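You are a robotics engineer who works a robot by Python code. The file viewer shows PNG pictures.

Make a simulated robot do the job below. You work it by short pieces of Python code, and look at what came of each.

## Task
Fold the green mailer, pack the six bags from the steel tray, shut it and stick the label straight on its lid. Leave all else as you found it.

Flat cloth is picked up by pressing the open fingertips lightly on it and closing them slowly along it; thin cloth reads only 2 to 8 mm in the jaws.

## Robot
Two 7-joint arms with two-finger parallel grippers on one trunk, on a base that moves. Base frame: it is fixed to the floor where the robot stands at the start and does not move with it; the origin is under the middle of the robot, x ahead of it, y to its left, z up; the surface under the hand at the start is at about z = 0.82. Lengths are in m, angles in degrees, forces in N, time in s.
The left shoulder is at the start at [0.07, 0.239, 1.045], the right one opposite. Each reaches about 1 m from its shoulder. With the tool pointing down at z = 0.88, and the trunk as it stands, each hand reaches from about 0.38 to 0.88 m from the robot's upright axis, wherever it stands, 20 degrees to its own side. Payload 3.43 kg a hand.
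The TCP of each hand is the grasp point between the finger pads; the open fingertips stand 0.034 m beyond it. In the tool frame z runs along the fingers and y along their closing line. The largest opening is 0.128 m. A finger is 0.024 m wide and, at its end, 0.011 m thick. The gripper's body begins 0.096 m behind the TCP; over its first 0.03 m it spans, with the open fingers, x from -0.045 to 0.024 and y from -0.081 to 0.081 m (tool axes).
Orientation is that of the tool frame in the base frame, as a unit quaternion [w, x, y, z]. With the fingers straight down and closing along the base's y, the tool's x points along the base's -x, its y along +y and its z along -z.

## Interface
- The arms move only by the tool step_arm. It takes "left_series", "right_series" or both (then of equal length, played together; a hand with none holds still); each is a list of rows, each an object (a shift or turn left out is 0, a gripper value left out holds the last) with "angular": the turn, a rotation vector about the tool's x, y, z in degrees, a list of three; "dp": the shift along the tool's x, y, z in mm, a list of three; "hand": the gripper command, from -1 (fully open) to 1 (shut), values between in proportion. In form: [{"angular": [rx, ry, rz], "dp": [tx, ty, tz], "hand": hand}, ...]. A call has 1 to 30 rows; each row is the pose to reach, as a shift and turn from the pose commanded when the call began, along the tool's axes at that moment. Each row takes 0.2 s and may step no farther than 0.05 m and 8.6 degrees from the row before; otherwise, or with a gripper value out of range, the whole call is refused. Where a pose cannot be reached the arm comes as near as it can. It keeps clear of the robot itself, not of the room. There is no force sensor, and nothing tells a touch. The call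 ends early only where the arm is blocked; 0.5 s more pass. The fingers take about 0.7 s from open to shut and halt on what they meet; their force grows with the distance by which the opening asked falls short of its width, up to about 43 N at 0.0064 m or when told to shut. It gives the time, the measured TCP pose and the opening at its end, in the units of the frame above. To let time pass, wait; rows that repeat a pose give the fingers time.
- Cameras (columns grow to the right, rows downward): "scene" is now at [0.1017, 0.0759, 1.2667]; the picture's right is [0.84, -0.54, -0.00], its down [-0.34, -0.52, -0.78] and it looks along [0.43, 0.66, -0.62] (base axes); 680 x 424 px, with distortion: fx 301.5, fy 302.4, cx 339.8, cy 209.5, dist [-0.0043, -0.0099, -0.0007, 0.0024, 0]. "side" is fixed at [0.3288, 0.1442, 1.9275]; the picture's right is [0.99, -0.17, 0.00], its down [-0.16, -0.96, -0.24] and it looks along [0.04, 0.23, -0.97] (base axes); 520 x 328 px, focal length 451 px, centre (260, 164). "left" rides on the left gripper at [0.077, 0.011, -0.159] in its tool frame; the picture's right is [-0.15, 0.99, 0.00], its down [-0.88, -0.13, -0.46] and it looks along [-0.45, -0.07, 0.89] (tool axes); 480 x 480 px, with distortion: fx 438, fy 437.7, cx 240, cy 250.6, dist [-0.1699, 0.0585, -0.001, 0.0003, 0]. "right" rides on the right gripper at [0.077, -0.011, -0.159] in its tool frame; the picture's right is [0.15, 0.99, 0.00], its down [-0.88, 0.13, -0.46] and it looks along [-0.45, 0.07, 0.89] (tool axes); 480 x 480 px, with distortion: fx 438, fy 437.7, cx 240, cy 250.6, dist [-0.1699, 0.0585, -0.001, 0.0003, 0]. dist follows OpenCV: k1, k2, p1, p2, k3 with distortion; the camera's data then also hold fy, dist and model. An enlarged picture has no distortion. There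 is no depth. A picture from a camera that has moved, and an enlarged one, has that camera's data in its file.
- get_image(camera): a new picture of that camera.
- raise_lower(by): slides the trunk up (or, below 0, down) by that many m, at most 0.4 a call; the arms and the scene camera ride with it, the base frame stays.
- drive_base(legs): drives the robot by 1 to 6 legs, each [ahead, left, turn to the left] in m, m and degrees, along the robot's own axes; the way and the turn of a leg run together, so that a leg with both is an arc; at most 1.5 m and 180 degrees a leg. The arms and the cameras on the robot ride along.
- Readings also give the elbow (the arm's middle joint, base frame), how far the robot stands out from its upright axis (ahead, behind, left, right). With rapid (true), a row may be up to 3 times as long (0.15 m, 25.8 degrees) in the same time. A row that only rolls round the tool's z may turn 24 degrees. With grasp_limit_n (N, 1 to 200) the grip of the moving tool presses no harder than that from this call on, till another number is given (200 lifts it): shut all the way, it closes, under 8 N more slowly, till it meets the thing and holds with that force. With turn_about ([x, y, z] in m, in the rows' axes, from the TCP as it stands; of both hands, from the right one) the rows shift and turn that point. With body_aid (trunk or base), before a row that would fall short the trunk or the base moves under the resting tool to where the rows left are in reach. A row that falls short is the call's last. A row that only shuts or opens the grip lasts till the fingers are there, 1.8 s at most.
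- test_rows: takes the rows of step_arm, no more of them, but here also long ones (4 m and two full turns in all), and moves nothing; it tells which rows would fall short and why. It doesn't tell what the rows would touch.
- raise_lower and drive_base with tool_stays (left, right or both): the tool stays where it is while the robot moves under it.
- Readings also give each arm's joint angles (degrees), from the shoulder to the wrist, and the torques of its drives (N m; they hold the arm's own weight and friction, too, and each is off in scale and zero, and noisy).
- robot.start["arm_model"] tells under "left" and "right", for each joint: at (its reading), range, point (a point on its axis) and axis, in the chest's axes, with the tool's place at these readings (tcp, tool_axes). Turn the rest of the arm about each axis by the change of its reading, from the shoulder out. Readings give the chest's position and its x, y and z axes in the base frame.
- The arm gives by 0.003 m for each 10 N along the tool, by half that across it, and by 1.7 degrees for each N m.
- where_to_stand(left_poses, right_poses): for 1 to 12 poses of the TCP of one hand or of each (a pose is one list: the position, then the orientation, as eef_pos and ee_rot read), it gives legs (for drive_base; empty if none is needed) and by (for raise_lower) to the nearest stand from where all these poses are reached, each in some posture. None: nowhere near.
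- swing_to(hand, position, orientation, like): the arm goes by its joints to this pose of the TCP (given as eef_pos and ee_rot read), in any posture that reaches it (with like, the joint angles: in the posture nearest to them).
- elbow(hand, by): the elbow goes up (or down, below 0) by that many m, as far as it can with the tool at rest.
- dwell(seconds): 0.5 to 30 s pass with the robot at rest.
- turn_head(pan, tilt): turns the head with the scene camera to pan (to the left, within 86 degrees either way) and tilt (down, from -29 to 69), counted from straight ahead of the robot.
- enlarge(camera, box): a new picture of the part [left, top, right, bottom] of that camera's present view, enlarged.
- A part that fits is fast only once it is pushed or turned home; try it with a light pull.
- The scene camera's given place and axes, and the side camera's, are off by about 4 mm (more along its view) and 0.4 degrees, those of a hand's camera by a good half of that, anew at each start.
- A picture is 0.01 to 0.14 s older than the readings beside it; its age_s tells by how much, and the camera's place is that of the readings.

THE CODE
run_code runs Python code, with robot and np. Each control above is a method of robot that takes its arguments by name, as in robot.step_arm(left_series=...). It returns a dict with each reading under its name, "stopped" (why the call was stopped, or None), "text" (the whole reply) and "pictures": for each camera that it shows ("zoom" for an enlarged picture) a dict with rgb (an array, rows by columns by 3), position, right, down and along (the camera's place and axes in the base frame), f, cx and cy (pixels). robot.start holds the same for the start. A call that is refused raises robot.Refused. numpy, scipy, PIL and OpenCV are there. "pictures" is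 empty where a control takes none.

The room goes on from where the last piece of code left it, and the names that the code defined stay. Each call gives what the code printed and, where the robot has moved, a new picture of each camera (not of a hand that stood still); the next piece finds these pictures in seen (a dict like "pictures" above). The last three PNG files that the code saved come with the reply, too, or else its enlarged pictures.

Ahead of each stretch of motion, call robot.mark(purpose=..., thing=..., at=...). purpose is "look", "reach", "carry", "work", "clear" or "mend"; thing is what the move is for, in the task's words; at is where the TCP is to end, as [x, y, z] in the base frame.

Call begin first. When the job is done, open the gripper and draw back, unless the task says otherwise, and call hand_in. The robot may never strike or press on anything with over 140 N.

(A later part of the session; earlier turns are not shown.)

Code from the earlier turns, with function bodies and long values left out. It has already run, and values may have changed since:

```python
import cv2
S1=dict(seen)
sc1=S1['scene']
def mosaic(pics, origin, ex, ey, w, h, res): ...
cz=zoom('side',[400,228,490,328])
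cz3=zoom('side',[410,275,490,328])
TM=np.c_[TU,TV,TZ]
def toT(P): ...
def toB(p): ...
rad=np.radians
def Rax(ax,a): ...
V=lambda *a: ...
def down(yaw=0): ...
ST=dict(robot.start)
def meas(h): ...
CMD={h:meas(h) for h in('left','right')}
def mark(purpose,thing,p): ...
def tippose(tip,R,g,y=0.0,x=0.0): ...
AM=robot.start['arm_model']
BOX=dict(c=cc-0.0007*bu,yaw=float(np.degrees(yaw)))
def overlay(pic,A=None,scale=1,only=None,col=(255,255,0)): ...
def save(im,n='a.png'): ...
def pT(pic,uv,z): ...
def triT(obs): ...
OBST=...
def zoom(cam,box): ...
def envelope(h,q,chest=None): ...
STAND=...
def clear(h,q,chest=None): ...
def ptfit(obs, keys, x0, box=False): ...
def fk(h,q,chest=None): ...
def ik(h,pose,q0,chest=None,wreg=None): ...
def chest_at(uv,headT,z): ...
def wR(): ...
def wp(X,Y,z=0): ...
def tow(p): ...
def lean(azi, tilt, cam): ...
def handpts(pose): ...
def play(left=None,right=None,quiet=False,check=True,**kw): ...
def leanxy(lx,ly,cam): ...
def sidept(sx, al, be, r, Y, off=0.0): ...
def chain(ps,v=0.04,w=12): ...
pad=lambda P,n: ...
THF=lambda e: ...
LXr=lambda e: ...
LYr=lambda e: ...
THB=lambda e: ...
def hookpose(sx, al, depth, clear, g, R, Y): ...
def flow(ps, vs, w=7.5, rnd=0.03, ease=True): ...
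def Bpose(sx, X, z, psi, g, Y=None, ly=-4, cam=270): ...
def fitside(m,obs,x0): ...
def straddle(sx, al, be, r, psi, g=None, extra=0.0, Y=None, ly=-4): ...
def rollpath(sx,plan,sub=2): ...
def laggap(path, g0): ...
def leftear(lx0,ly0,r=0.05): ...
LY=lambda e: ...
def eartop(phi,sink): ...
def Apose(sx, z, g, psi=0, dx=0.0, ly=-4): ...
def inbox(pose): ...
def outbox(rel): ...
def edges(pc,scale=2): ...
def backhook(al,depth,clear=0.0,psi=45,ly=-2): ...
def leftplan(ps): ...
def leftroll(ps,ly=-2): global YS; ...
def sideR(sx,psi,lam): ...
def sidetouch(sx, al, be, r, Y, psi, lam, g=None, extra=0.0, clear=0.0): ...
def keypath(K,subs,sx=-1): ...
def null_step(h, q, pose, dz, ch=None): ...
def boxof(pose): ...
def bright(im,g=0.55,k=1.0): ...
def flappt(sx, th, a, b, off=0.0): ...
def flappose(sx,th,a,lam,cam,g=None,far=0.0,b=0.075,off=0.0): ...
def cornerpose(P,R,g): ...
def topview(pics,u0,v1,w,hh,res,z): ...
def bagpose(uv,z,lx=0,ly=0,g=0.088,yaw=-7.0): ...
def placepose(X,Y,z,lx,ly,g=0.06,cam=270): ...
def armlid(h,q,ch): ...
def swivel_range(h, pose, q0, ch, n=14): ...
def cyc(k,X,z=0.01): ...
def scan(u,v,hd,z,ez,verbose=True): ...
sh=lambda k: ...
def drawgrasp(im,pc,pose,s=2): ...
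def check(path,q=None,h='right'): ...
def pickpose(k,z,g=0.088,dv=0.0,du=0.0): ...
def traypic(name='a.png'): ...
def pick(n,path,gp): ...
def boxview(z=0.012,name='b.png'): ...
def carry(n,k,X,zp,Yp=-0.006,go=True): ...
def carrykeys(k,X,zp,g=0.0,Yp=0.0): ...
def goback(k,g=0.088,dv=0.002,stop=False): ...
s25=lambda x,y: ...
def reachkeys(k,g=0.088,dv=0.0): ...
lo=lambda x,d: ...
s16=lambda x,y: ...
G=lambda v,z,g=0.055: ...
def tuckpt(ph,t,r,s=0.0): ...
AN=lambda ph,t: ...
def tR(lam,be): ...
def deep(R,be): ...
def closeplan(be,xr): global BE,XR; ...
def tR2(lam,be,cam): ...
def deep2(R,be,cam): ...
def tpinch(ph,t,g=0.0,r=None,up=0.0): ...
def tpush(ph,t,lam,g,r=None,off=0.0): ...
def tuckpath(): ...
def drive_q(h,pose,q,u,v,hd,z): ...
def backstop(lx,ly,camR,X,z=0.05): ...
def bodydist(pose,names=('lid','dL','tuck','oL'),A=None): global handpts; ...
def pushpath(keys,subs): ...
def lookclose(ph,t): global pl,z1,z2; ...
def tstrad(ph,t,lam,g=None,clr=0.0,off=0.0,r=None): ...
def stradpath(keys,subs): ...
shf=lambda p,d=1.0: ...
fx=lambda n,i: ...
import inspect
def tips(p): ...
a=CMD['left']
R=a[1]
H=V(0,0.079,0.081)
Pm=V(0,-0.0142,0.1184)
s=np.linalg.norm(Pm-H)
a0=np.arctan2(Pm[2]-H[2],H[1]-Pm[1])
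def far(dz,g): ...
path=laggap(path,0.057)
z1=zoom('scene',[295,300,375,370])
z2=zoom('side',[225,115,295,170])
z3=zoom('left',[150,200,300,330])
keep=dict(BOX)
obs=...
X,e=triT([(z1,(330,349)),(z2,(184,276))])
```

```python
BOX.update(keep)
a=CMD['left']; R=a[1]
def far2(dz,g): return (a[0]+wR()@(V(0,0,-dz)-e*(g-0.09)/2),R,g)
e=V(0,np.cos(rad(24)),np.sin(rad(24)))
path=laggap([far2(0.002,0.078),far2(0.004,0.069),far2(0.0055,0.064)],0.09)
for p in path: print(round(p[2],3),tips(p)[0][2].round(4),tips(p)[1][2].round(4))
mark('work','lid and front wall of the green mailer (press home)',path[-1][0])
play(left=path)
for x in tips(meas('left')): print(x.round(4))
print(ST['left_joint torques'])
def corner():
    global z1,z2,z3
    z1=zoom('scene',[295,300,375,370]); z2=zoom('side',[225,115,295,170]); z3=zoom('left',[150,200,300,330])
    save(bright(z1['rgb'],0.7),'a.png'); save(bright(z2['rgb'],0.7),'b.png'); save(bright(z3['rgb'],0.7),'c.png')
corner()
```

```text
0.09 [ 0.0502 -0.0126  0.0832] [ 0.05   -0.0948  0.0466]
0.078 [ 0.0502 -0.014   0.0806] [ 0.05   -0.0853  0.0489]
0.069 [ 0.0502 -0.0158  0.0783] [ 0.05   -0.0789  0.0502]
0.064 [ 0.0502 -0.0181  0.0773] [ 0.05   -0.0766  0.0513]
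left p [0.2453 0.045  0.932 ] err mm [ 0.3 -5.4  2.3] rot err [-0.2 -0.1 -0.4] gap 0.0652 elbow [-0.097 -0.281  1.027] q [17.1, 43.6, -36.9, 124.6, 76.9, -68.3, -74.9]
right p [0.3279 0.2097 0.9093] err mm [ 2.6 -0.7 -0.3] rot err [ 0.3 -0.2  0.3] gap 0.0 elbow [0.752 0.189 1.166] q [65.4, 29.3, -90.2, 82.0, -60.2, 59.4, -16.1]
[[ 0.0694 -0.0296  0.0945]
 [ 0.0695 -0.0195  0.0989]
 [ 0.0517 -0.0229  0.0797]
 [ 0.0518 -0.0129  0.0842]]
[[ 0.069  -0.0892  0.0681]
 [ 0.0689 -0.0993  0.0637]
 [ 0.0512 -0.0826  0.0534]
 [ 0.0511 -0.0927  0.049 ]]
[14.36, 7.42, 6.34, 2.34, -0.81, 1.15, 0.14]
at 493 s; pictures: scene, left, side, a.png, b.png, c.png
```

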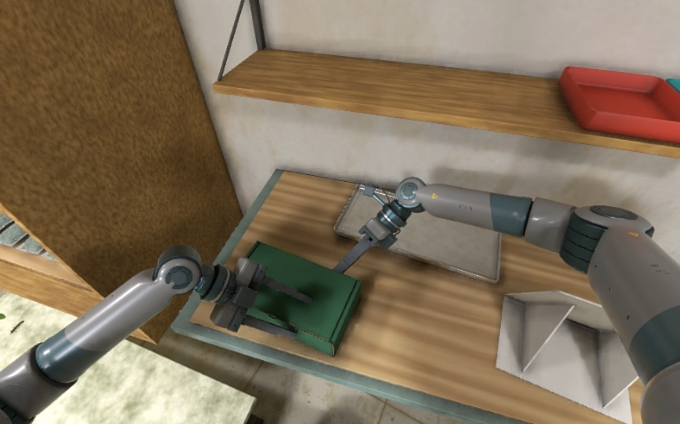

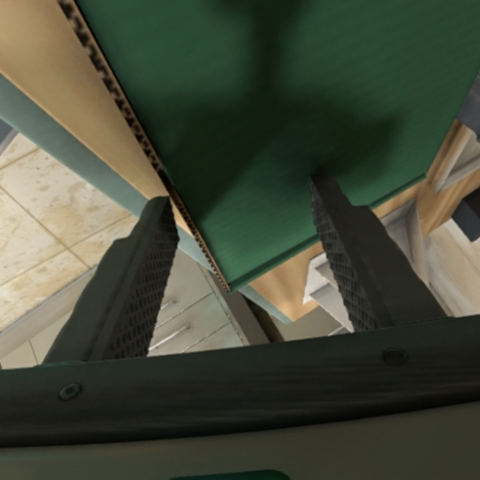

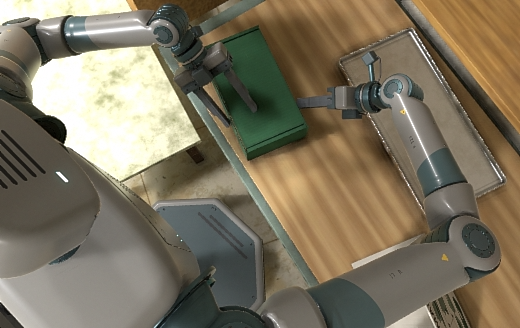

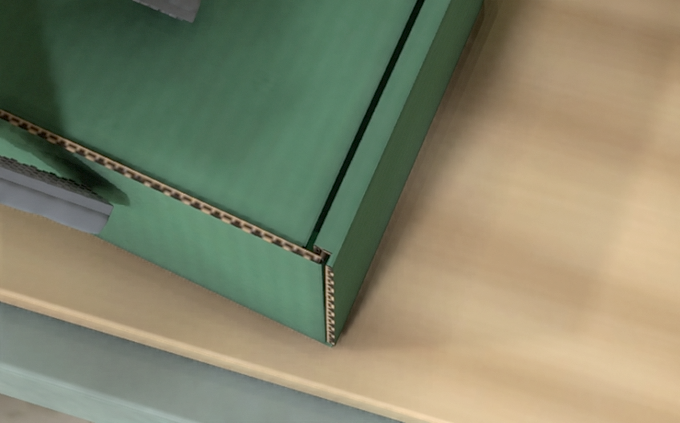

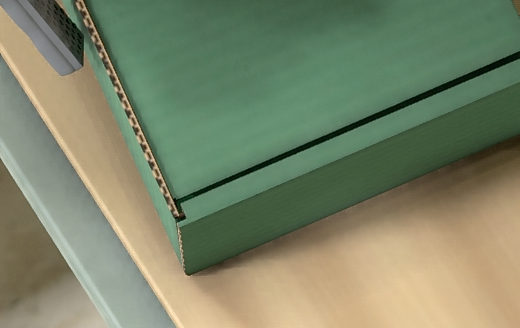

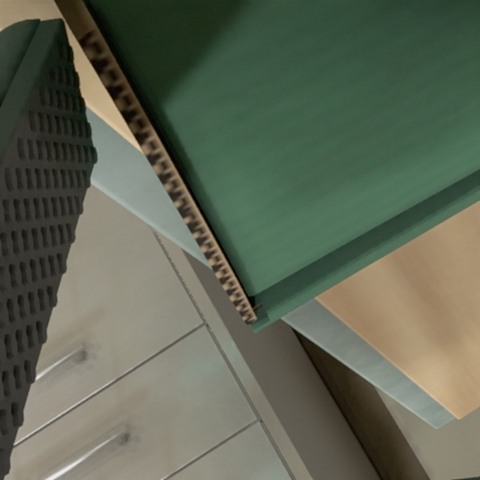

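```python
names=[k for k,v in globals().items() if isinstance(v,dict) and 'rgb' in v]
for k in names:
    p=globals()[k]; P=toT(p['position']); al=np.array(p['along'])@TM
    print(k,p['rgb'].shape[:2],round(float(p['f'])),P.round(2),al.round(2))
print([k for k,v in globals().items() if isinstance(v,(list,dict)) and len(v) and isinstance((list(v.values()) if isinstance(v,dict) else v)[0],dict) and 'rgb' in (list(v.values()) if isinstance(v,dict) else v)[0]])
print(AM['right']['range'],AM['left']['range']); print({k:ST[k] for k in ST if k not in('text',)})
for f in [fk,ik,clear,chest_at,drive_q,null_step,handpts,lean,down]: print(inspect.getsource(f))
print(OBST,STAND)
```

```text
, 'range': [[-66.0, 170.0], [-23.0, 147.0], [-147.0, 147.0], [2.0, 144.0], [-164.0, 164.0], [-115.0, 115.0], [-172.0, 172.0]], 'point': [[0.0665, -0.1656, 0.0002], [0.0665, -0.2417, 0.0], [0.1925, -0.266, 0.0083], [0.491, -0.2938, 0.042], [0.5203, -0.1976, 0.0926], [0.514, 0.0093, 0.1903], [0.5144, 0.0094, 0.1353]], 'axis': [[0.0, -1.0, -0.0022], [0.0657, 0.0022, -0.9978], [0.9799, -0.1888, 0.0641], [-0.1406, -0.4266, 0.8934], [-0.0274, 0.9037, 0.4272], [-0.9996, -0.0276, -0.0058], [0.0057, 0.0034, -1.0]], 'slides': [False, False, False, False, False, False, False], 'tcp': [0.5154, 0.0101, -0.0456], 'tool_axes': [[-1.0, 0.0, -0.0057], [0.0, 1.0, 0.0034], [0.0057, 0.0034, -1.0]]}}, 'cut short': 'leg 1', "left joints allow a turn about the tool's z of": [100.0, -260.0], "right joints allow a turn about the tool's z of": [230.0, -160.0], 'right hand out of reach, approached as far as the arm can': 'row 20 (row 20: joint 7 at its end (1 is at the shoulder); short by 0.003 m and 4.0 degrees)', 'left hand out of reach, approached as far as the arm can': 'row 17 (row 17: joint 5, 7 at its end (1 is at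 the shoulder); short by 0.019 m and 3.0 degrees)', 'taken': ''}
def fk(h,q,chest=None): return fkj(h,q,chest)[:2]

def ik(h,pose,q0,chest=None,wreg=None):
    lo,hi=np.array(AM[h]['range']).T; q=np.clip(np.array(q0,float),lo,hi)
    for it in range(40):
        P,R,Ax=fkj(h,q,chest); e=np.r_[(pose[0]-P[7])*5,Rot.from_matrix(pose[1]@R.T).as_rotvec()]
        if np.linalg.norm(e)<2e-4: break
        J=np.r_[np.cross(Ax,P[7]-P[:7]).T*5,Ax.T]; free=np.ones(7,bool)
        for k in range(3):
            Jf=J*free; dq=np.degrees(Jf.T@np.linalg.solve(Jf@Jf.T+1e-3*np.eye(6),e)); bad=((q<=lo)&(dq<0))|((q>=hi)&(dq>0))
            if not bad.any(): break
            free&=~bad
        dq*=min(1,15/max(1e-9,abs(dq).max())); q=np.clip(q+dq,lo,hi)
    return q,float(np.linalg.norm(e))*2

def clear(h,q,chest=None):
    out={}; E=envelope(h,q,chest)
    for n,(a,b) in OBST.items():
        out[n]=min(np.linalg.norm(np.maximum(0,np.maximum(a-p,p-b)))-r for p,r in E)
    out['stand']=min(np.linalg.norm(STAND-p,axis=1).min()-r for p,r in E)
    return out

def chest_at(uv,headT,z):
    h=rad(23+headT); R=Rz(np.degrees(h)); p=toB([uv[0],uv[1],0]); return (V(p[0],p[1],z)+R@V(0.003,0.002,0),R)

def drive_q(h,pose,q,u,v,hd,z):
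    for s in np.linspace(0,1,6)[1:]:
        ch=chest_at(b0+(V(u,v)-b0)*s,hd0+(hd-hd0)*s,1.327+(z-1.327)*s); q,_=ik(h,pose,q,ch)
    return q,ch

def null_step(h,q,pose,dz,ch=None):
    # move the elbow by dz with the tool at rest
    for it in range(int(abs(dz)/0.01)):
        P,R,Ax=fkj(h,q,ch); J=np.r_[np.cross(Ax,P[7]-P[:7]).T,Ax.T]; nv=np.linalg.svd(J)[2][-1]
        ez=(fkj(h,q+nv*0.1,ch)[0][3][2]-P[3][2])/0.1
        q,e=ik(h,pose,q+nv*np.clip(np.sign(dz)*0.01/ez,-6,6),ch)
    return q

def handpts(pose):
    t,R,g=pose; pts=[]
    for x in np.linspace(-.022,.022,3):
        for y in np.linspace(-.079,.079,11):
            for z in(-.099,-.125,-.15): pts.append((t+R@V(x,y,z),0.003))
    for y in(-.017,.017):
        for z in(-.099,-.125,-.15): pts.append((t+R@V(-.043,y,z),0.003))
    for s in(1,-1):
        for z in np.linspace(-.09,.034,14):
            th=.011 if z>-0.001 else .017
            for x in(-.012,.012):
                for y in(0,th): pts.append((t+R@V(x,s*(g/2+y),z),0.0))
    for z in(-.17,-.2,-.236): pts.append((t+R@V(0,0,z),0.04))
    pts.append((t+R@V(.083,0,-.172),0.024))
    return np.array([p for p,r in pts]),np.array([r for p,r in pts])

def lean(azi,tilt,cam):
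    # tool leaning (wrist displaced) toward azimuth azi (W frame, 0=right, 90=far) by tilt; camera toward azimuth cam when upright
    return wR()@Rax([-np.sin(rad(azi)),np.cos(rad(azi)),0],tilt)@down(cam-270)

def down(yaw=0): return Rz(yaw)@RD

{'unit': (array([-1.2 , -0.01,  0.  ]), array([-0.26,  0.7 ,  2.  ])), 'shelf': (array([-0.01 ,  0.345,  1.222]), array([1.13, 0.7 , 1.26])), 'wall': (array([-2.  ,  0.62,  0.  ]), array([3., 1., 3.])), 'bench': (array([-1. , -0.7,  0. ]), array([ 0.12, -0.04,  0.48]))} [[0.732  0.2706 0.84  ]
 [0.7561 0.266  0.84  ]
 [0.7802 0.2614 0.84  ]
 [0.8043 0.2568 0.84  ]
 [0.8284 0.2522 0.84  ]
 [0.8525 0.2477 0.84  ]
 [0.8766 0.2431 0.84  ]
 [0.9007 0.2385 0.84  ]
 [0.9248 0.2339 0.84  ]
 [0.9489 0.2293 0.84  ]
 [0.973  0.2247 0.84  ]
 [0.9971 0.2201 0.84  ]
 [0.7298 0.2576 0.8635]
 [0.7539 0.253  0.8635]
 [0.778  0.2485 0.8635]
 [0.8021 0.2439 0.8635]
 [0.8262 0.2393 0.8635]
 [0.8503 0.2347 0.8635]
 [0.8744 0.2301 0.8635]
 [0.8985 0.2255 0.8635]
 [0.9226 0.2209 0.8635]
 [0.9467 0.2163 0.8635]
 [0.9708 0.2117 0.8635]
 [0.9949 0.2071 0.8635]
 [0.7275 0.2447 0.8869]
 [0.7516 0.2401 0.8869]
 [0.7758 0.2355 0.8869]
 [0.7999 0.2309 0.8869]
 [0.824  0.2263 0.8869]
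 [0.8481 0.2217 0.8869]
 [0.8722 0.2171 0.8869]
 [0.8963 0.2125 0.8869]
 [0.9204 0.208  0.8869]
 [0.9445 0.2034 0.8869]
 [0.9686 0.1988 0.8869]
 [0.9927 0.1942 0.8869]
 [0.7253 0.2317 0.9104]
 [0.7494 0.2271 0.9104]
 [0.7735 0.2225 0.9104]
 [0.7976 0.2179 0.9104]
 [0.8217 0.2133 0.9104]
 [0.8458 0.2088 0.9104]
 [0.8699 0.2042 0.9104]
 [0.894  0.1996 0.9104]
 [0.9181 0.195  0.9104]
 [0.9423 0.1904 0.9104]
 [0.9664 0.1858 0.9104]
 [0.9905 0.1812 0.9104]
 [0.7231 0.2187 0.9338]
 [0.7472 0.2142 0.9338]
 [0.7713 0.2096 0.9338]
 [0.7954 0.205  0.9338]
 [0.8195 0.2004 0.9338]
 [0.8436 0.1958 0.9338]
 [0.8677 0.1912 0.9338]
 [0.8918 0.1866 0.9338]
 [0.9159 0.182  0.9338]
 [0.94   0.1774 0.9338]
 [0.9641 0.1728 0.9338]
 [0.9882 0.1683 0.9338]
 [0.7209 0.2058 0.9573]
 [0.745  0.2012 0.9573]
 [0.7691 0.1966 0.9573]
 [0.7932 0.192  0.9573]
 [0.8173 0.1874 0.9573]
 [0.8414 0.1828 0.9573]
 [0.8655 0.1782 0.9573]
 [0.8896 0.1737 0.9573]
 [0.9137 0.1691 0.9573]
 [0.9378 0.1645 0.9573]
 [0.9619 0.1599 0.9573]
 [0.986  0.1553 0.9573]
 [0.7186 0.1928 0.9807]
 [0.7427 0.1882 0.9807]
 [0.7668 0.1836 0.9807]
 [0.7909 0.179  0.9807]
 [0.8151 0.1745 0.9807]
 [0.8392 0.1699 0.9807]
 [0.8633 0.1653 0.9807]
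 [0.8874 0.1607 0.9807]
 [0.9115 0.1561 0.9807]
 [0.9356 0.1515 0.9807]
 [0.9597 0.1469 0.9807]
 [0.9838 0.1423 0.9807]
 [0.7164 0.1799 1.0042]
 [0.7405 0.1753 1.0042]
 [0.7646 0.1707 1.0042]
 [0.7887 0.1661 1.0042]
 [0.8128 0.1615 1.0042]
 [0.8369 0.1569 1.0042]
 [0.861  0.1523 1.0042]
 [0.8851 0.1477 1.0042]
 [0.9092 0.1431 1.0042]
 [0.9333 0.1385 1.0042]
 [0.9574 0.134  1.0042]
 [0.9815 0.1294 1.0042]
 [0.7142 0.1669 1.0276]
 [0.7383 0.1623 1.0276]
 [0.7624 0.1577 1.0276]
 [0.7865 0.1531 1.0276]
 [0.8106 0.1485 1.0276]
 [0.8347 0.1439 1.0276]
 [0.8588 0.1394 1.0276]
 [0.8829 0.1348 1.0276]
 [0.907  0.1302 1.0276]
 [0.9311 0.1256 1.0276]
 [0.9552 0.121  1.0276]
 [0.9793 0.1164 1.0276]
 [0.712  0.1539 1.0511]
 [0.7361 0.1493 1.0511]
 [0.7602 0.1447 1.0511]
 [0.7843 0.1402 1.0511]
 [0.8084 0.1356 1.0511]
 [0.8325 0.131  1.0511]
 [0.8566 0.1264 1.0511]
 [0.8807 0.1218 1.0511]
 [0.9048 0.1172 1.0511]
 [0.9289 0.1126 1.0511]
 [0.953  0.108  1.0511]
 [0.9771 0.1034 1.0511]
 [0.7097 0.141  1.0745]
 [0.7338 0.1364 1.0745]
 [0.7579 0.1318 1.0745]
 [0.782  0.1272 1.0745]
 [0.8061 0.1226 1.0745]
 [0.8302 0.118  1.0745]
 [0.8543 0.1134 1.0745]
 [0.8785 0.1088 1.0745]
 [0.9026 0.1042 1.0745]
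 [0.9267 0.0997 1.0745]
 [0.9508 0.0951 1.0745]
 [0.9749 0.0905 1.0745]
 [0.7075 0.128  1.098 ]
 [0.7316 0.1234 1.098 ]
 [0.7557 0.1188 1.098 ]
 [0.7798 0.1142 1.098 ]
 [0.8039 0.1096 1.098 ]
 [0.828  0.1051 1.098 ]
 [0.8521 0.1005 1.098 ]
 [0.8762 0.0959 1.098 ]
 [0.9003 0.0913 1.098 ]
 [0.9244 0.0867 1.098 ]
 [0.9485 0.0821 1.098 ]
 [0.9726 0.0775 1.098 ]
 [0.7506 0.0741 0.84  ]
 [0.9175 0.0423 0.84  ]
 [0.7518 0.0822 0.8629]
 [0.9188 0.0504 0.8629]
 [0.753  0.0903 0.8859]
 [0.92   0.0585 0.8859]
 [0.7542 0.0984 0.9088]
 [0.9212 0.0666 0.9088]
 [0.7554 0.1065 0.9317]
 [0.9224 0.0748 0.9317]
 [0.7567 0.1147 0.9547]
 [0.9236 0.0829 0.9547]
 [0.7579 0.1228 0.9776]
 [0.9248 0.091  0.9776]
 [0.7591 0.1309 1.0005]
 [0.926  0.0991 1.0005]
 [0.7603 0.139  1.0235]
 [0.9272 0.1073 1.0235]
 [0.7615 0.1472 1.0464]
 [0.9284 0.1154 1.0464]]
at 493 s; pictures: none, as the robot has not moved
```

```python
for k in names:
    p=globals()[k]; P=toT(p['position']); al=np.array(p['along'])@TM
    if al[0]>0.2 or P[0]>0.6: print(k,p['rgb'].shape[:2],round(float(p['f'])),P.round(2),al.round(2))
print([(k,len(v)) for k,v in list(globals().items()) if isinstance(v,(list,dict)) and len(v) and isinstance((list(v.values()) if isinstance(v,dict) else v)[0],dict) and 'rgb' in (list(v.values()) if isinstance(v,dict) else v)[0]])
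print({k:ST[k] for k in ST if 'robot' in k or 'head' in k or 'chest' in k or 'stand' in k or 'trunk' in k})
import os; print(os.listdir('.'))
```

```text
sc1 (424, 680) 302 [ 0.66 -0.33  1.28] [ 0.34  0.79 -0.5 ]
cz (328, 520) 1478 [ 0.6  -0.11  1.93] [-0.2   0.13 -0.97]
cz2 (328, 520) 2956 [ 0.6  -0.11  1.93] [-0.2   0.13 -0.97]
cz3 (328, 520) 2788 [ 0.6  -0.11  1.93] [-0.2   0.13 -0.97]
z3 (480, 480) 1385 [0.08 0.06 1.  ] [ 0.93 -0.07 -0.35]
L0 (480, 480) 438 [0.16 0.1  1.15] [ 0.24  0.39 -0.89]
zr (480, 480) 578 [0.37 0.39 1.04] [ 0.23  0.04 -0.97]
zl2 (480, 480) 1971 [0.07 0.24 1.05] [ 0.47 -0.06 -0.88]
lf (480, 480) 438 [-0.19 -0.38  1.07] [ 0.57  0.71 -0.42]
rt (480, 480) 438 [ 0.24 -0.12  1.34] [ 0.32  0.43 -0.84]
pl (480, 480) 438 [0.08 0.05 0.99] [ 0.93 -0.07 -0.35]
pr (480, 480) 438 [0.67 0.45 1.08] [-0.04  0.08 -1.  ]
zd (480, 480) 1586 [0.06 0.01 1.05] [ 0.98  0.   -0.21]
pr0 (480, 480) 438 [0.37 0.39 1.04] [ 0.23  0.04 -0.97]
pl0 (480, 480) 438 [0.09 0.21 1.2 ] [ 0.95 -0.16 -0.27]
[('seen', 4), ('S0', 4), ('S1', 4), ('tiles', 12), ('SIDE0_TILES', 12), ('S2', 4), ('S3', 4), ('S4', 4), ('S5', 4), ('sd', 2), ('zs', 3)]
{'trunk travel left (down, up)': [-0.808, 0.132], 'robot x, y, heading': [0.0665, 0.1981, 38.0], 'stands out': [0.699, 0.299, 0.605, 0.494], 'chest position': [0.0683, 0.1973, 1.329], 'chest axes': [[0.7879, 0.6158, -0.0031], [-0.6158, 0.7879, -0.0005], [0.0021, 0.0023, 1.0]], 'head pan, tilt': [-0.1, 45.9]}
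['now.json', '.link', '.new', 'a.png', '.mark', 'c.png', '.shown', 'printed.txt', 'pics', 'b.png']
at 493 s; pictures: none, as the robot has not moved
```

```python
for k in ['S0','S1','S2','S3','S4','S5']:
    for c,p in globals()[k].items():
        P=toT(p['position']); al=np.array(p['along'])@TM
        if c!='side': print(k,c,P.round(2),al.round(2))
save(cv2.resize(sc1['rgb'],None,fx=2,fy=2,interpolation=cv2.INTER_CUBIC),'a.png'); save(cv2.resize(cz['rgb'],None,fx=2,fy=2,interpolation=cv2.INTER_CUBIC),'b.png'); save(cv2.resize(cz3['rgb'],None,fx=2,fy=2,interpolation=cv2.INTER_CUBIC),'c.png')
```

```text
S0 scene [ 0.58 -0.34  1.27] [-0.44  0.65 -0.62]
S0 right [ 0.78 -0.05  1.15] [ 0.11  0.44 -0.89]
S0 left [0.16 0.1  1.15] [ 0.24  0.39 -0.89]
S1 scene [ 0.66 -0.33  1.28] [ 0.34  0.79 -0.5 ]
S1 right [ 0.78 -0.05  1.15] [ 0.11  0.44 -0.89]
S1 left [0.16 0.1  1.15] [ 0.24  0.39 -0.89]
S2 scene [ 0.44 -0.32  1.43] [ 0.06  0.69 -0.72]
S2 right [ 0.78 -0.06  1.15] [ 0.12  0.44 -0.89]
S2 left [0.16 0.1  1.15] [ 0.24  0.39 -0.89]
S3 scene [ 0.43 -0.32  1.44] [ 0.06  0.69 -0.72]
S3 right [0.31 0.2  1.04] [-0.11 -0.46 -0.88]
S3 left [0.07 0.24 1.05] [ 0.47 -0.06 -0.88]
S4 scene [ 0.43 -0.32  1.43] [ 0.06  0.69 -0.72]
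S4 right [0.31 0.2  1.03] [-0.11 -0.46 -0.88]
S4 left [0.08 0.18 1.1 ] [ 0.46 -0.06 -0.89]
S5 scene [ 0.43 -0.32  1.44] [ 0.06  0.69 -0.72]
S5 right [0.31 0.2  1.03] [-0.11 -0.47 -0.88]
S5 left [0.08 0.23 1.03] [ 0.46 -0.03 -0.89]
at 493 s; pictures: a.png, b.png, c.png
```

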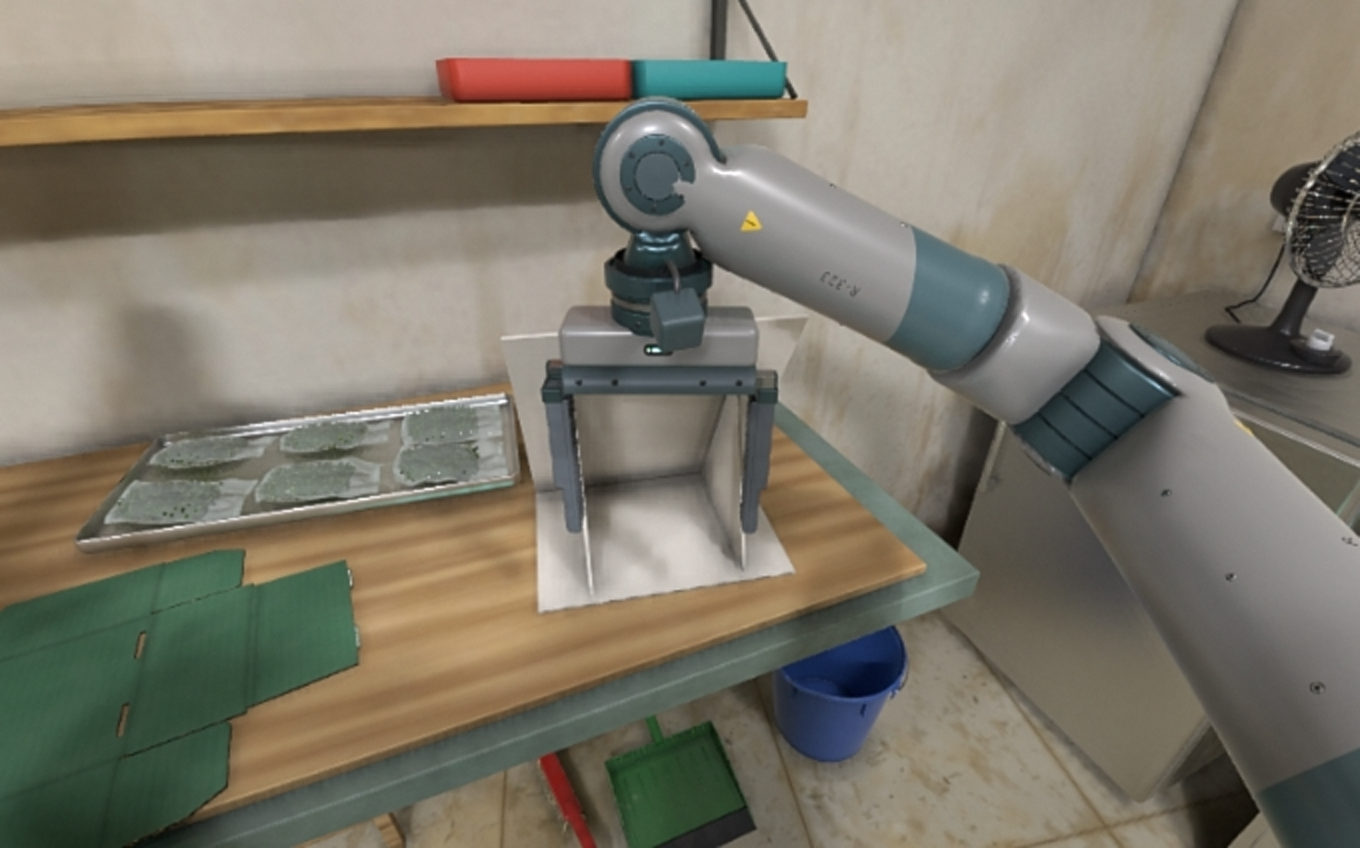

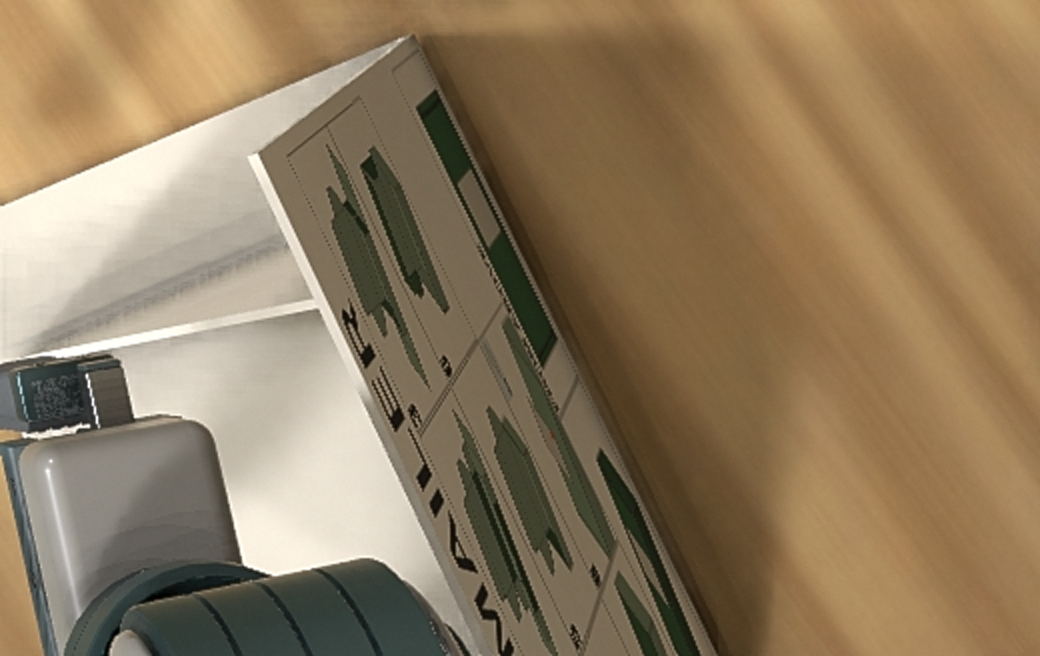

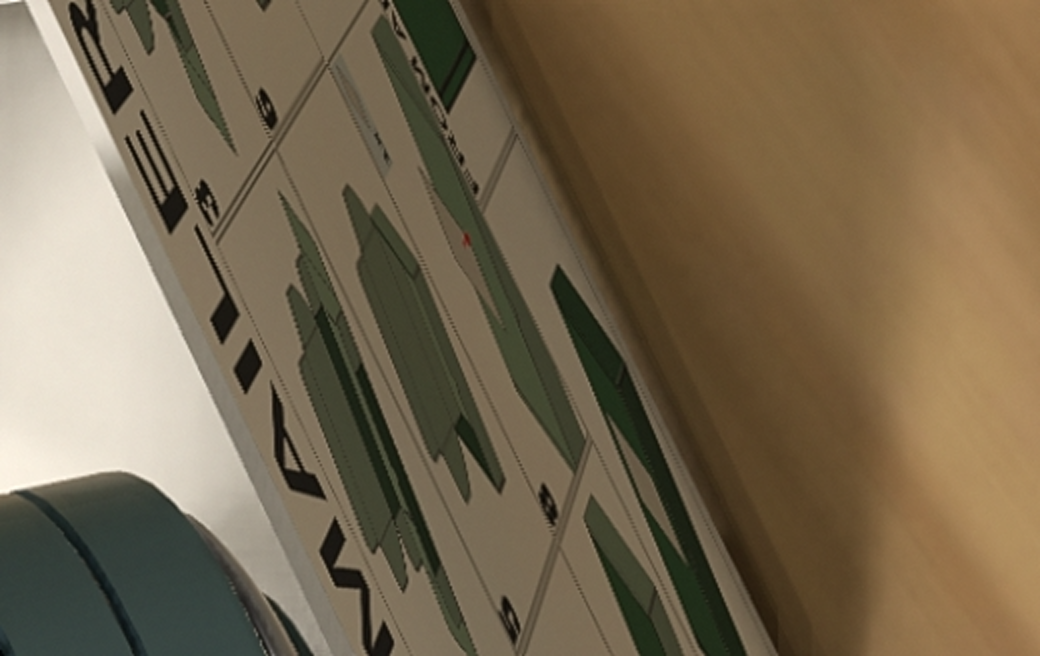

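```python
for n,uv,z in[('fridge back',(945,608),0),('fridge front',(1145,798),0),('bucket bottom',(822,758),0),('dustpan front',(755,828),0),('table corner',(978,573),0.822),('box on floor',(1250,820),0.3),('fridge top back',(1000,425),0.85),('fridge top edge',(1240,410),0.85),('fridge top edge2',(1358,460),0.85),('fan',(1280,355),0.85),('far corner',(1130,305),0.85)]:
    print(n,pT(sc1,(uv[0]/2,uv[1]/2),z).round(3))
zc=zoom('side',[380,200,520,328])
top0=V(0.7075,0.128,1.098); top1=V(0.973,0.077,1.098); bot0=V(0.732,0.2706,0.84)
ex=(top0-top1); ex/=np.linalg.norm(ex); ey=top0-bot0; ey-=ex*(ey@ex); L=np.linalg.norm(ey); ey/=L
im=mosaic([cz],toB(top1),TM@ex,TM@ey,0.28,0.32,0.0004); save(bright(im,0.7),'a.png'); save(zc['rgb'],'b.png')
print(S1['side']['rgb'].shape); 
import json; print(len(os.listdir('pics')), sorted(os.listdir('pics'))[:5])
```

```text
fridge back [[1.794 0.46  0.   ]]
fridge front [[ 1.798 -0.093  0.   ]]
bucket bottom [[1.241 0.241 0.   ]]
dustpan front [[1.04  0.175 0.   ]]
table corner [[ 1.134 -0.025  0.822]]
box on floor [[ 1.648 -0.238  0.3  ]]
fridge top back [[1.357 0.159 0.85 ]]
fridge top edge [[1.719 0.052 0.85 ]]
fridge top edge2 [[ 1.716 -0.09   0.85 ]]
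fan [[2.009 0.142 0.85 ]]
far corner [[2.012 0.416 0.85 ]]
(328, 520, 3)
1770 ['000_left.json', '000_left.png', '000_right.json', '000_right.png', '000_scene.json']
at 493 s; pictures: a.png, b.png
```

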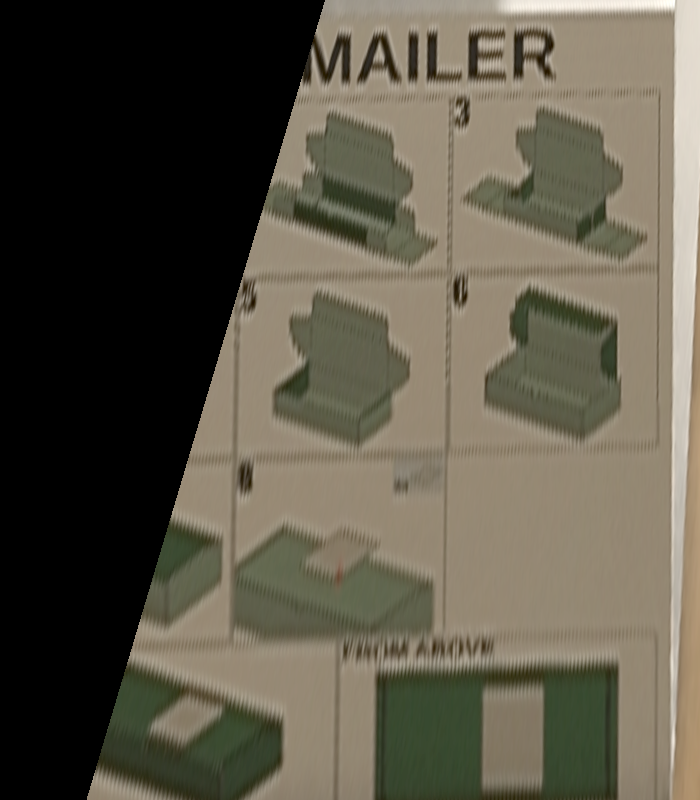

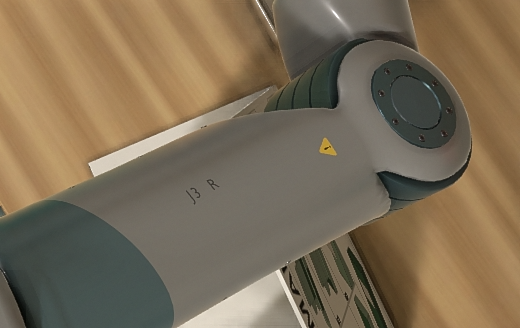

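```python
def horiz(head,pitch,side,roll=0):
    # tool heading in T, pitch down, camera to the tool's right (side=+1) or left (-1)
    z=V(np.cos(rad(head))*np.cos(rad(pitch)),np.sin(rad(head))*np.cos(rad(pitch)),-np.sin(rad(pitch)))
    x=V(np.sin(rad(head)),-np.cos(rad(head)),0)*side
    return Rax(z,roll)@np.c_[x,np.cross(z,x),z]
rng=np.random.default_rng(0)
def sols(h,pose,ch,n=12):
    lo,hi=np.array(AM[h]['range']).T; out=[]
    for i in range(n):
        q,e=ik(h,pose,lo+(hi-lo)*rng.uniform(.15,.85,7),ch)
        if e<2e-3:
            c=clear(h,q,ch); out.append((round(float(np.minimum(q-lo,hi-q).min()),0),q.round(),{k:round(float(v),2) for k,v in c.items() if k in('shelf','stand','wall')},fk(h,q,ch)[0][3].round(2)))
    return sorted(out,key=lambda o:-o[0])
import time; t0=time.time()
for side in(1,-1):
  for stand in[((1.1,-0.31),30,1.25),((1.0,-0.29),20,1.22),((1.2,-0.33),40,1.3)]:
    R=horiz(177,10,side); pose=tippose(V(1.072,0.484,0.8995),R,0)
    s=sols('right',pose,chest_at(*stand)); print(side,stand)
    for o in s[:3]: print('   ',o)
print(time.time()-t0)
```

```text
1 ((1.1, -0.31), 30, 1.25)
    (62.0, array([ 35.,  56., -46.,  67., -24.,  53., -12.]), {'shelf': 0.22, 'wall': 0.03, 'stand': 0.27}, array([1.49, 0.18, 1.05]))
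    (57.0, array([ 27.,  50., -26.,  67., -43.,  58.,  -2.]), {'shelf': 0.22, 'wall': 0.03, 'stand': 0.27}, array([1.47, 0.16, 1.01]))
    (51.0, array([ 24.,  44., -13.,  67., -56.,  64.,   4.]), {'shelf': 0.22, 'wall': 0.03, 'stand': 0.27}, array([1.45, 0.15, 0.98]))
1 ((1.0, -0.29), 20, 1.22)
    (55.0, array([ 48.,  56., -63.,  64., -18.,  60., -14.]), {'shelf': 0.22, 'wall': 0.03, 'stand': 0.27}, array([1.45, 0.17, 1.05]))
    (53.0, array([ 42.,  53., -50.,  64., -29.,  62.,  -8.]), {'shelf': 0.22, 'wall': 0.03, 'stand': 0.27}, array([1.44, 0.16, 1.03]))
    (40.0, array([  72.,   57., -107.,   64.,   14.,   59.,  -33.]), {'shelf': 0.22, 'wall': 0.03, 'stand': 0.27}, array([1.44, 0.2 , 1.13]))
1 ((1.2, -0.33), 40, 1.3)
    (57.0, array([ 19.,  44., -11.,  62., -52.,  58.,  -3.]), {'shelf': 0.22, 'wall': 0.03, 'stand': 0.27}, array([1.47, 0.17, 1.01]))
    (37.0, array([ 21.,  27.,  21.,  62., -86.,  78.,   5.]), {'shelf': 0.22, 'wall': 0.03, 'stand': 0.27}, array([1.39, 0.14, 0.96]))
    (9.0, array([  55.,   61.,  -95.,   62., -155.,  -49.,  136.]), {'shelf': 0.22, 'wall': 0.03, 'stand': 0.27}, array([1.49, 0.25, 1.16]))
-1 ((1.1, -0.31), 30, 1.25)
    (26.0, array([ 60.,  61., -93.,  67.,  12.,  51., 146.]), {'shelf': 0.22, 'wall': 0.09, 'stand': 0.27}, array([1.48, 0.23, 1.13]))
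    (14.0, array([  73.,   59., -117.,   67., -150.,  -54.,  -44.]), {'shelf': 0.22, 'wall': 0.09, 'stand': 0.27}, array([1.46, 0.25, 1.16]))
    (14.0, array([ 45.,  60., -67.,  67.,  -7.,  51., 158.]), {'shelf': 0.22, 'wall': 0.09, 'stand': 0.27}, array([1.49, 0.2 , 1.09]))
-1 ((1.0, -0.29), 20, 1.22)
    (31.0, array([ 30.,  33.,   1.,  64., 107., -84.,  10.]), {'shelf': 0.22, 'wall': 0.09, 'stand': 0.25}, array([1.35, 0.13, 0.93]))
    (15.0, array([  83.,   53., -130.,   64., -149.,  -63.,  -43.]), {'shelf': 0.22, 'wall': 0.09, 'stand': 0.27}, array([1.42, 0.22, 1.16]))
    (11.0, array([ 43.,  54., -51.,  64., 153., -62.,  -9.]), {'shelf': 0.22, 'wall': 0.09, 'stand': 0.27}, array([1.44, 0.16, 1.03]))
-1 ((1.2, -0.33), 40, 1.3)
    (45.0, array([ 19.,  33.,  10.,  62., 106., -70.,   4.]), {'shelf': 0.22, 'wall': 0.09, 'stand': 0.27}, array([1.43, 0.14, 0.97]))
    (45.0, array([ 19.,  40.,  -3.,  62., 119., -62.,   0.]), {'shelf': 0.22, 'wall': 0.09, 'stand': 0.27}, array([1.46, 0.16, 1.  ]))
    (44.0, array([ 19.,  32.,  11.,  62., 105., -71.,   4.]), {'shelf': 0.22, 'wall': 0.09, 'stand': 0.27}, array([1.42, 0.14, 0.97]))
0.5182244777679443
at 493 s; pictures: none, as the robot has not moved
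```

```python
def torso(h,q,ch):
    # least distance of elbow, forearm and hand from the trunk's upright axis (below the neck)
    c=toT(ch[0]); return min(np.hypot(*(p[:2]-c[:2]))-r for p,r in envelope(h,q,ch)[:-5])
HB=BOX['yaw']-90
res=[]
for pitch in(20,):
  R=horiz(HB,pitch,1); pose=tippose(wp(0.012,-0.036,0.098),R,0)
  Lp=cornerpose(wp(0.012,0.03,0.083),leanxy(-35,-15,180),0)
  for u in(0.46,0.55,0.65):
    for v in(-0.33,-0.4,-0.47,-0.55):
      for hd in(15,30,45):
        for z in(1.25,1.33):
          ch=chest_at((u,v),hd,z); best=None
          for q0 in([35,56,-46,67,-24,53,-12],[60,0,-60,100,60,-70,0],[60,20,-70,100,-60,60,-20],[40,10,-40,100,120,70,-90],[60,10,-80,100,-150,70,60]):
            q,e=ik('right',pose,q0,ch); lo,hi=np.array(AM['right']['range']).T; m=np.minimum(q-lo,hi-q).min()
            if e<2e-3 and (best is None or m>best[0]): best=(m,q,torso('right',q,ch))
          ql,el=ik('left',Lp,ST['left_joint angles'],ch)
          if best: res.append((round(best[0]),u,v,hd,z,best[1].round(),round(best[2],2),round(el,3),ql.round()))
for r in sorted([r for r in res if r[7]<0.003],key=lambda r:-r[0])[:25]: print(r)
```

```text
(14, 0.46, -0.55, 15, 1.33, array([ 32.,  -9., -66.,  81., -45., -97., -10.]), np.float64(0.28), 0.0, array([ 55.,  15., -44.,  61.,  78., -81., -86.]))
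(13, 0.46, -0.55, 30, 1.33, array([  27.,    2.,  -54.,   93.,  -49., -102.,  -14.]), np.float64(0.31), 0.0, array([  66.,   -9.,  -49.,   29.,   78.,  -79., -103.]))
(11, 0.46, -0.47, 15, 1.33, array([  23.,  -12.,  -66.,   88.,  -55., -101.,  -15.]), np.float64(0.22), 0.0, array([ 47.,  24., -43.,  83.,  77., -82., -76.]))
(10, 0.46, -0.33, 30, 1.33, array([   3.,  -13.,  -60.,  101.,  -78., -105.,  -20.]), np.float64(0.1), 0.0, array([ 42.,  19., -50.,  99.,  75., -85., -70.]))
(10, 0.46, -0.47, 30, 1.33, array([  19.,   -3.,  -56.,   98.,  -59., -105.,  -17.]), np.float64(0.24), 0.0, array([ 54.,   4., -50.,  65.,  76., -83., -85.]))
(10, 0.55, -0.47, 30, 1.33, array([  27.,  -12.,  -58.,   80.,  -55., -105.,  -10.]), np.float64(0.25), 0.0, array([ 57.,   9., -49.,  57.,  80., -85., -95.]))
(9, 0.46, -0.4, 30, 1.33, array([  11.,   -8.,  -57.,  100.,  -69., -106.,  -20.]), np.float64(0.17), 0.0, array([ 48.,  12., -50.,  84.,  75., -85., -77.]))
(8, 0.46, -0.33, 45, 1.33, array([  -1.,   -9.,  -48.,  109.,  -83., -107.,  -21.]), np.float64(0.11), 0.0, array([ 48.,   2., -57.,  85.,  75., -87., -79.]))
(8, 0.46, -0.4, 15, 1.33, array([  14.,  -15.,  -68.,   91.,  -64., -102.,  -18.]), np.float64(0.15), 0.0, array([ 40.,  30., -42.,  98.,  77., -82., -69.]))
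(8, 0.46, -0.47, 45, 1.33, array([  11.,    3.,  -42.,  108.,  -64., -107.,  -21.]), np.float64(0.25), 0.0, array([  61.,  -17.,  -55.,   39.,   76.,  -82., -100.]))
(7, 0.46, -0.4, 45, 1.33, array([   6.,   -3.,  -45.,  110.,  -73., -108.,  -22.]), np.float64(0.18), 0.0, array([ 53.,  -6., -57.,  66.,  75., -85., -87.]))
(7, 0.55, -0.4, 30, 1.33, array([  21.,  -16.,  -60.,   83.,  -63., -107.,  -12.]), np.float64(0.19), 0.0, array([ 50.,  17., -48.,  77.,  81., -86., -86.]))
(6, 0.46, -0.33, 15, 1.33, array([   5.,  -17.,  -70.,   93.,  -74., -101.,  -19.]), np.float64(0.08), 0.0, array([ 33.,  36., -40., 111.,  76., -81., -64.]))
(6, 0.46, -0.55, 15, 1.25, array([  42.,   -8.,  -70.,   89.,  -36., -109.,  -13.]), np.float64(0.33), 0.0, array([ 60.,  17., -44.,  67.,  80., -86., -79.]))
(5, 0.46, -0.4, 45, 1.25, array([  99.,  -12., -141.,  118., -102.,  110.,  -83.]), np.float64(0.29), 0.0, array([ 58.,  -6., -55.,  72.,  78., -90., -79.]))
(5, 0.55, -0.47, 45, 1.33, array([  22.,   -2.,  -47.,   93.,  -59., -110.,  -14.]), np.float64(0.27), 0.0, array([  70.,  -20.,  -52.,   12.,   81.,  -83., -120.]))
(5, 0.55, -0.55, 15, 1.25, array([  68.,  -18., -102.,   69.,    8., -109.,   20.]), np.float64(0.39), 0.0, array([ 62.,  22., -42.,  59.,  84., -89., -89.]))
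(4, 0.65, -0.4, 45, 1.33, array([  29.,  -16.,  -51.,   72.,  -59., -111.,   -5.]), np.float64(0.25), 0.0, array([  64.,   -2.,  -53.,   38.,   83.,  -90., -113.]))
(3, 0.55, -0.4, 45, 1.25, array([ 103.,  -20., -144.,  102.,  -98.,  100.,  -96.]), np.float64(0.35), 0.0, array([ 62.,  -2., -53.,  63.,  83., -92., -89.]))
(3, 0.55, -0.4, 45, 1.33, array([  17.,   -8.,  -49.,   94.,  -67., -112.,  -16.]), np.float64(0.21), 0.0, array([ 57.,  -3., -54.,  57.,  79., -87., -97.]))
(3, 0.55, -0.55, 15, 1.33, array([  60.,  -20., -103.,   59.,    2., -102.,   22.]), np.float64(0.36), 0.0, array([ 58.,  19., -43.,  52.,  82., -84., -97.]))
(3, 0.55, -0.55, 30, 1.25, array([  43.,   -5.,  -63.,   84.,  -37., -112.,  -11.]), np.float64(0.36), 0.0, array([  74.,   -5.,  -48.,   24.,   82.,  -87., -108.]))
(2, 0.46, -0.33, 45, 1.25, array([  96.,  -19., -136.,  118.,  -94.,  113.,  -78.]), np.float64(0.24), 0.0, array([ 53.,   2., -55.,  89.,  79., -92., -71.]))
(2, 0.46, -0.47, 45, 1.25, array([ 101.,   -5., -145.,  117., -110.,  106.,  -90.]), np.float64(0.35), 0.0, array([ 65., -15., -54.,  48.,  79., -87., -91.]))
(2, 0.55, -0.33, 30, 1.33, array([  13.,  -21.,  -62.,   83.,  -72., -108.,  -13.]), np.float64(0.13), 0.0, array([ 44.,  25., -47.,  92.,  81., -87., -80.]))
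at 493 s; pictures: none, as the robot has not moved
```

```python
lo,hi=np.array(AM['right']['range']).T
def labR(Hl,tilt,delta,side=1):
    # tool for a label whose far end points to heading Hl, tilted down by tilt about its short axis; tool heading = Hl-delta
    return Rax([-np.sin(rad(Hl)),np.cos(rad(Hl)),0],tilt)@horiz(Hl-delta,0,side)
def best(h,pose,ch,q0s):
    out=None
    for q0 in q0s:
        q,e=ik(h,pose,q0,ch)
        if e>2e-3: continue
        c=clear(h,q,ch); m=np.minimum(q-lo,hi-q).min(); sc=min(m/30,c['stand']/0.08,c['shelf']/0.06)
        if out is None or sc>out[0]: out=(round(float(sc),2),int(m),q.round().astype(int).tolist(),{k:round(float(v),2) for k,v in c.items() if k in('shelf','stand','wall')},fk(h,q,ch)[0][3].round(2).tolist())
    return out
Q0=[[65,29,-90,82,-60,59,-16],[85,25,-120,82,-30,59,-30],[40,35,-50,80,-80,70,0],[20,20,-10,80,-100,80,0],[100,20,-135,85,-10,60,-40]]
for delta in(20,30,45):
    R=labR(HB+180,20,delta); pose=tippose(wp(0.012,0.038,0.098),R,0); res=[]
    for u in(0.45,0.5):
      for v in(-0.27,-0.33):
        for hd in(15,30,45):
          for z in(1.25,1.33,1.4):
            b=best('right',pose,chest_at((u,v),hd,z),Q0)
            if b: res.append((b,u,v,hd,z))
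    print('delta',delta,'place')
    for r in sorted(res,key=lambda r:-r[0][0])[:4]: print('  ',r)
    print('   now',best('right',pose,None,Q0))
    R=labR(177.3,8,delta); pose=tippose(V(1.075,0.484,0.8995),R,0); res=[]
    for u in(0.75,0.85,0.95):
      for v in(-0.27,-0.33):
        for hd in(0,15,30):
          for z in(1.25,1.33):
            b=best('right',pose,chest_at((u,v),hd,z),Q0[:3])
            if b: res.append((b,u,v,hd,z))
    print('  pick')
    for r in sorted(res,key=lambda r:(-min(1,r[0][0]),r[1]))[:5]: print('  ',r)
```

```text
delta 20 place
   ((1.11, 33, [72, 10, -111, 52, -16, 80, -35], {'shelf': 0.08, 'wall': 0.2, 'stand': 0.09}, [0.6, 0.2, 1.19]), 0.45, -0.33, 15, 1.33)
   ((1.09, 36, [54, 30, -83, 61, -38, 78, -30], {'shelf': 0.08, 'wall': 0.2, 'stand': 0.09}, [0.62, 0.21, 1.17]), 0.45, -0.33, 30, 1.4)
   ((1.03, 35, [55, 23, -83, 53, -39, 79, -29], {'shelf': 0.08, 'wall': 0.2, 'stand': 0.08}, [0.62, 0.21, 1.17]), 0.5, -0.33, 30, 1.4)
   ((0.91, 35, [55, 12, -88, 57, -43, 79, -27], {'shelf': 0.09, 'wall': 0.2, 'stand': 0.07}, [0.63, 0.21, 1.16]), 0.45, -0.27, 15, 1.4)
   now (1.09, 32, [72, 10, -111, 52, -16, 80, -35], {'shelf': 0.08, 'wall': 0.2, 'stand': 0.09}, [0.61, 0.2, 1.19])
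  pick
   ((1.32, 39, [53, 44, -65, 42, -17, 71, -22], {'shelf': 0.22, 'wall': 0.11, 'stand': 0.16}, [1.26, 0.07, 1.06]), 0.75, -0.27, 0, 1.25)
   ((1.66, 49, [36, 66, -61, 56, 0, 65, -31], {'shelf': 0.22, 'wall': 0.11, 'stand': 0.15}, [1.3, 0.08, 1.1]), 0.75, -0.27, 15, 1.25)
   ((1.2, 35, [35, 55, -60, 38, -3, 75, -35], {'shelf': 0.21, 'wall': 0.11, 'stand': 0.15}, [1.24, 0.11, 1.12]), 0.75, -0.27, 15, 1.33)
   ((1.42, 42, [16, 84, -68, 62, 33, 72, -51], {'shelf': 0.19, 'wall': 0.11, 'stand': 0.12}, [1.27, 0.15, 1.18]), 0.75, -0.27, 30, 1.25)
   ((1.29, 38, [-6, 59, -3, 45, -18, 76, -30], {'shelf': 0.22, 'wall': 0.11, 'stand': 0.12}, [1.23, 0.1, 1.1]), 0.75, -0.27, 30, 1.33)
delta 30 place
   ((1.1, 35, [64, 13, -109, 51, -16, 72, -41], {'shelf': 0.09, 'wall': 0.23, 'stand': 0.09}, [0.63, 0.18, 1.21]), 0.45, -0.33, 15, 1.4)
   ((0.95, 28, [63, 5, -108, 42, -15, 74, -40], {'shelf': 0.1, 'wall': 0.23, 'stand': 0.08}, [0.62, 0.17, 1.2]), 0.5, -0.33, 15, 1.4)
   ((0.93, 33, [63, 11, -109, 61, -17, 61, -38], {'shelf': 0.06, 'wall': 0.23, 'stand': 0.09}, [0.66, 0.24, 1.2]), 0.5, -0.27, 15, 1.4)
   ((0.83, 57, [46, 38, -80, 82, -40, 58, -26], {'shelf': 0.06, 'wall': 0.23, 'stand': 0.07}, [0.7, 0.25, 1.15]), 0.45, -0.27, 30, 1.4)
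   now (0.79, 38, [71, 17, -109, 64, -15, 66, -35], {'shelf': 0.09, 'wall': 0.23, 'stand': 0.06}, [0.66, 0.2, 1.18])
  pick
   ((1.91, 57, [45, 50, -60, 59, -14, 52, -23], {'shelf': 0.22, 'wall': 0.12, 'stand': 0.19}, [1.3, 0.02, 1.05]), 0.75, -0.27, 0, 1.25)
   ((1.34, 40, [43, 41, -59, 42, -14, 61, -31], {'shelf': 0.22, 'wall': 0.12, 'stand': 0.18}, [1.25, 0.04, 1.09]), 0.75, -0.27, 0, 1.33)
   ((2.04, 65, [25, 70, -53, 70, 9, 49, -38], {'shelf': 0.22, 'wall': 0.12, 'stand': 0.16}, [1.32, 0.05, 1.11]), 0.75, -0.27, 15, 1.25)
   ((1.8, 53, [12, 49, -11, 56, -34, 61, -21], {'shelf': 0.22, 'wall': 0.12, 'stand': 0.16}, [1.25, 0.03, 1.06]), 0.75, -0.27, 15, 1.33)
   ((1.56, 50, [8, 88, -67, 74, 50, 64, -65], {'shelf': 0.19, 'wall': 0.12, 'stand': 0.12}, [1.28, 0.14, 1.21]), 0.75, -0.27, 30, 1.25)
delta 45 place
   ((1.02, 47, [55, 42, -99, 81, -9, 45, -50], {'shelf': 0.07, 'wall': 0.26, 'stand': 0.08}, [0.71, 0.22, 1.2]), 0.45, -0.33, 30, 1.4)
   ((0.97, 48, [56, 36, -99, 77, -9, 44, -47], {'shelf': 0.07, 'wall': 0.26, 'stand': 0.08}, [0.72, 0.22, 1.19]), 0.5, -0.33, 30, 1.4)
   ((0.96, 28, [66, 20, -118, 68, 5, 52, -55], {'shelf': 0.09, 'wall': 0.26, 'stand': 0.08}, [0.68, 0.19, 1.22]), 0.45, -0.33, 15, 1.4)
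   ((0.94, 29, [66, 14, -117, 62, 5, 52, -53], {'shelf': 0.1, 'wall': 0.26, 'stand': 0.08}, [0.69, 0.19, 1.21]), 0.5, -0.33, 15, 1.4)
   now (0.9, 28, [74, 23, -118, 79, 6, 47, -51], {'shelf': 0.08, 'wall': 0.26, 'stand': 0.07}, [0.71, 0.21, 1.2])
  pick
   ((2.22, 66, [49, 58, -77, 77, 26, 29, -55], {'shelf': 0.22, 'wall': 0.12, 'stand': 0.19}, [1.33, -0.0, 1.09]), 0.75, -0.27, 0, 1.25)
   ((2.07, 62, [43, 50, -77, 64, 25, 37, -58], {'shelf': 0.22, 'wall': 0.12, 'stand': 0.19}, [1.3, 0.01, 1.12]), 0.75, -0.27, 0, 1.33)
   ((1.95, 58, [3, 70, -31, 86, 23, 29, -55], {'shelf': 0.22, 'wall': 0.12, 'stand': 0.17}, [1.34, -0.0, 1.09]), 0.75, -0.27, 15, 1.25)
   ((2.36, 70, [6, 61, -33, 73, 15, 35, -54], {'shelf': 0.22, 'wall': 0.12, 'stand': 0.19}, [1.3, 0.0, 1.11]), 0.75, -0.27, 15, 1.33)
   ((1.64, 54, [-8, 91, -57, 89, 75, 60, -87], {'shelf': 0.19, 'wall': 0.12, 'stand': 0.13}, [1.29, 0.14, 1.23]), 0.75, -0.27, 30, 1.25)
at 493 s; pictures: none, as the robot has not moved
```

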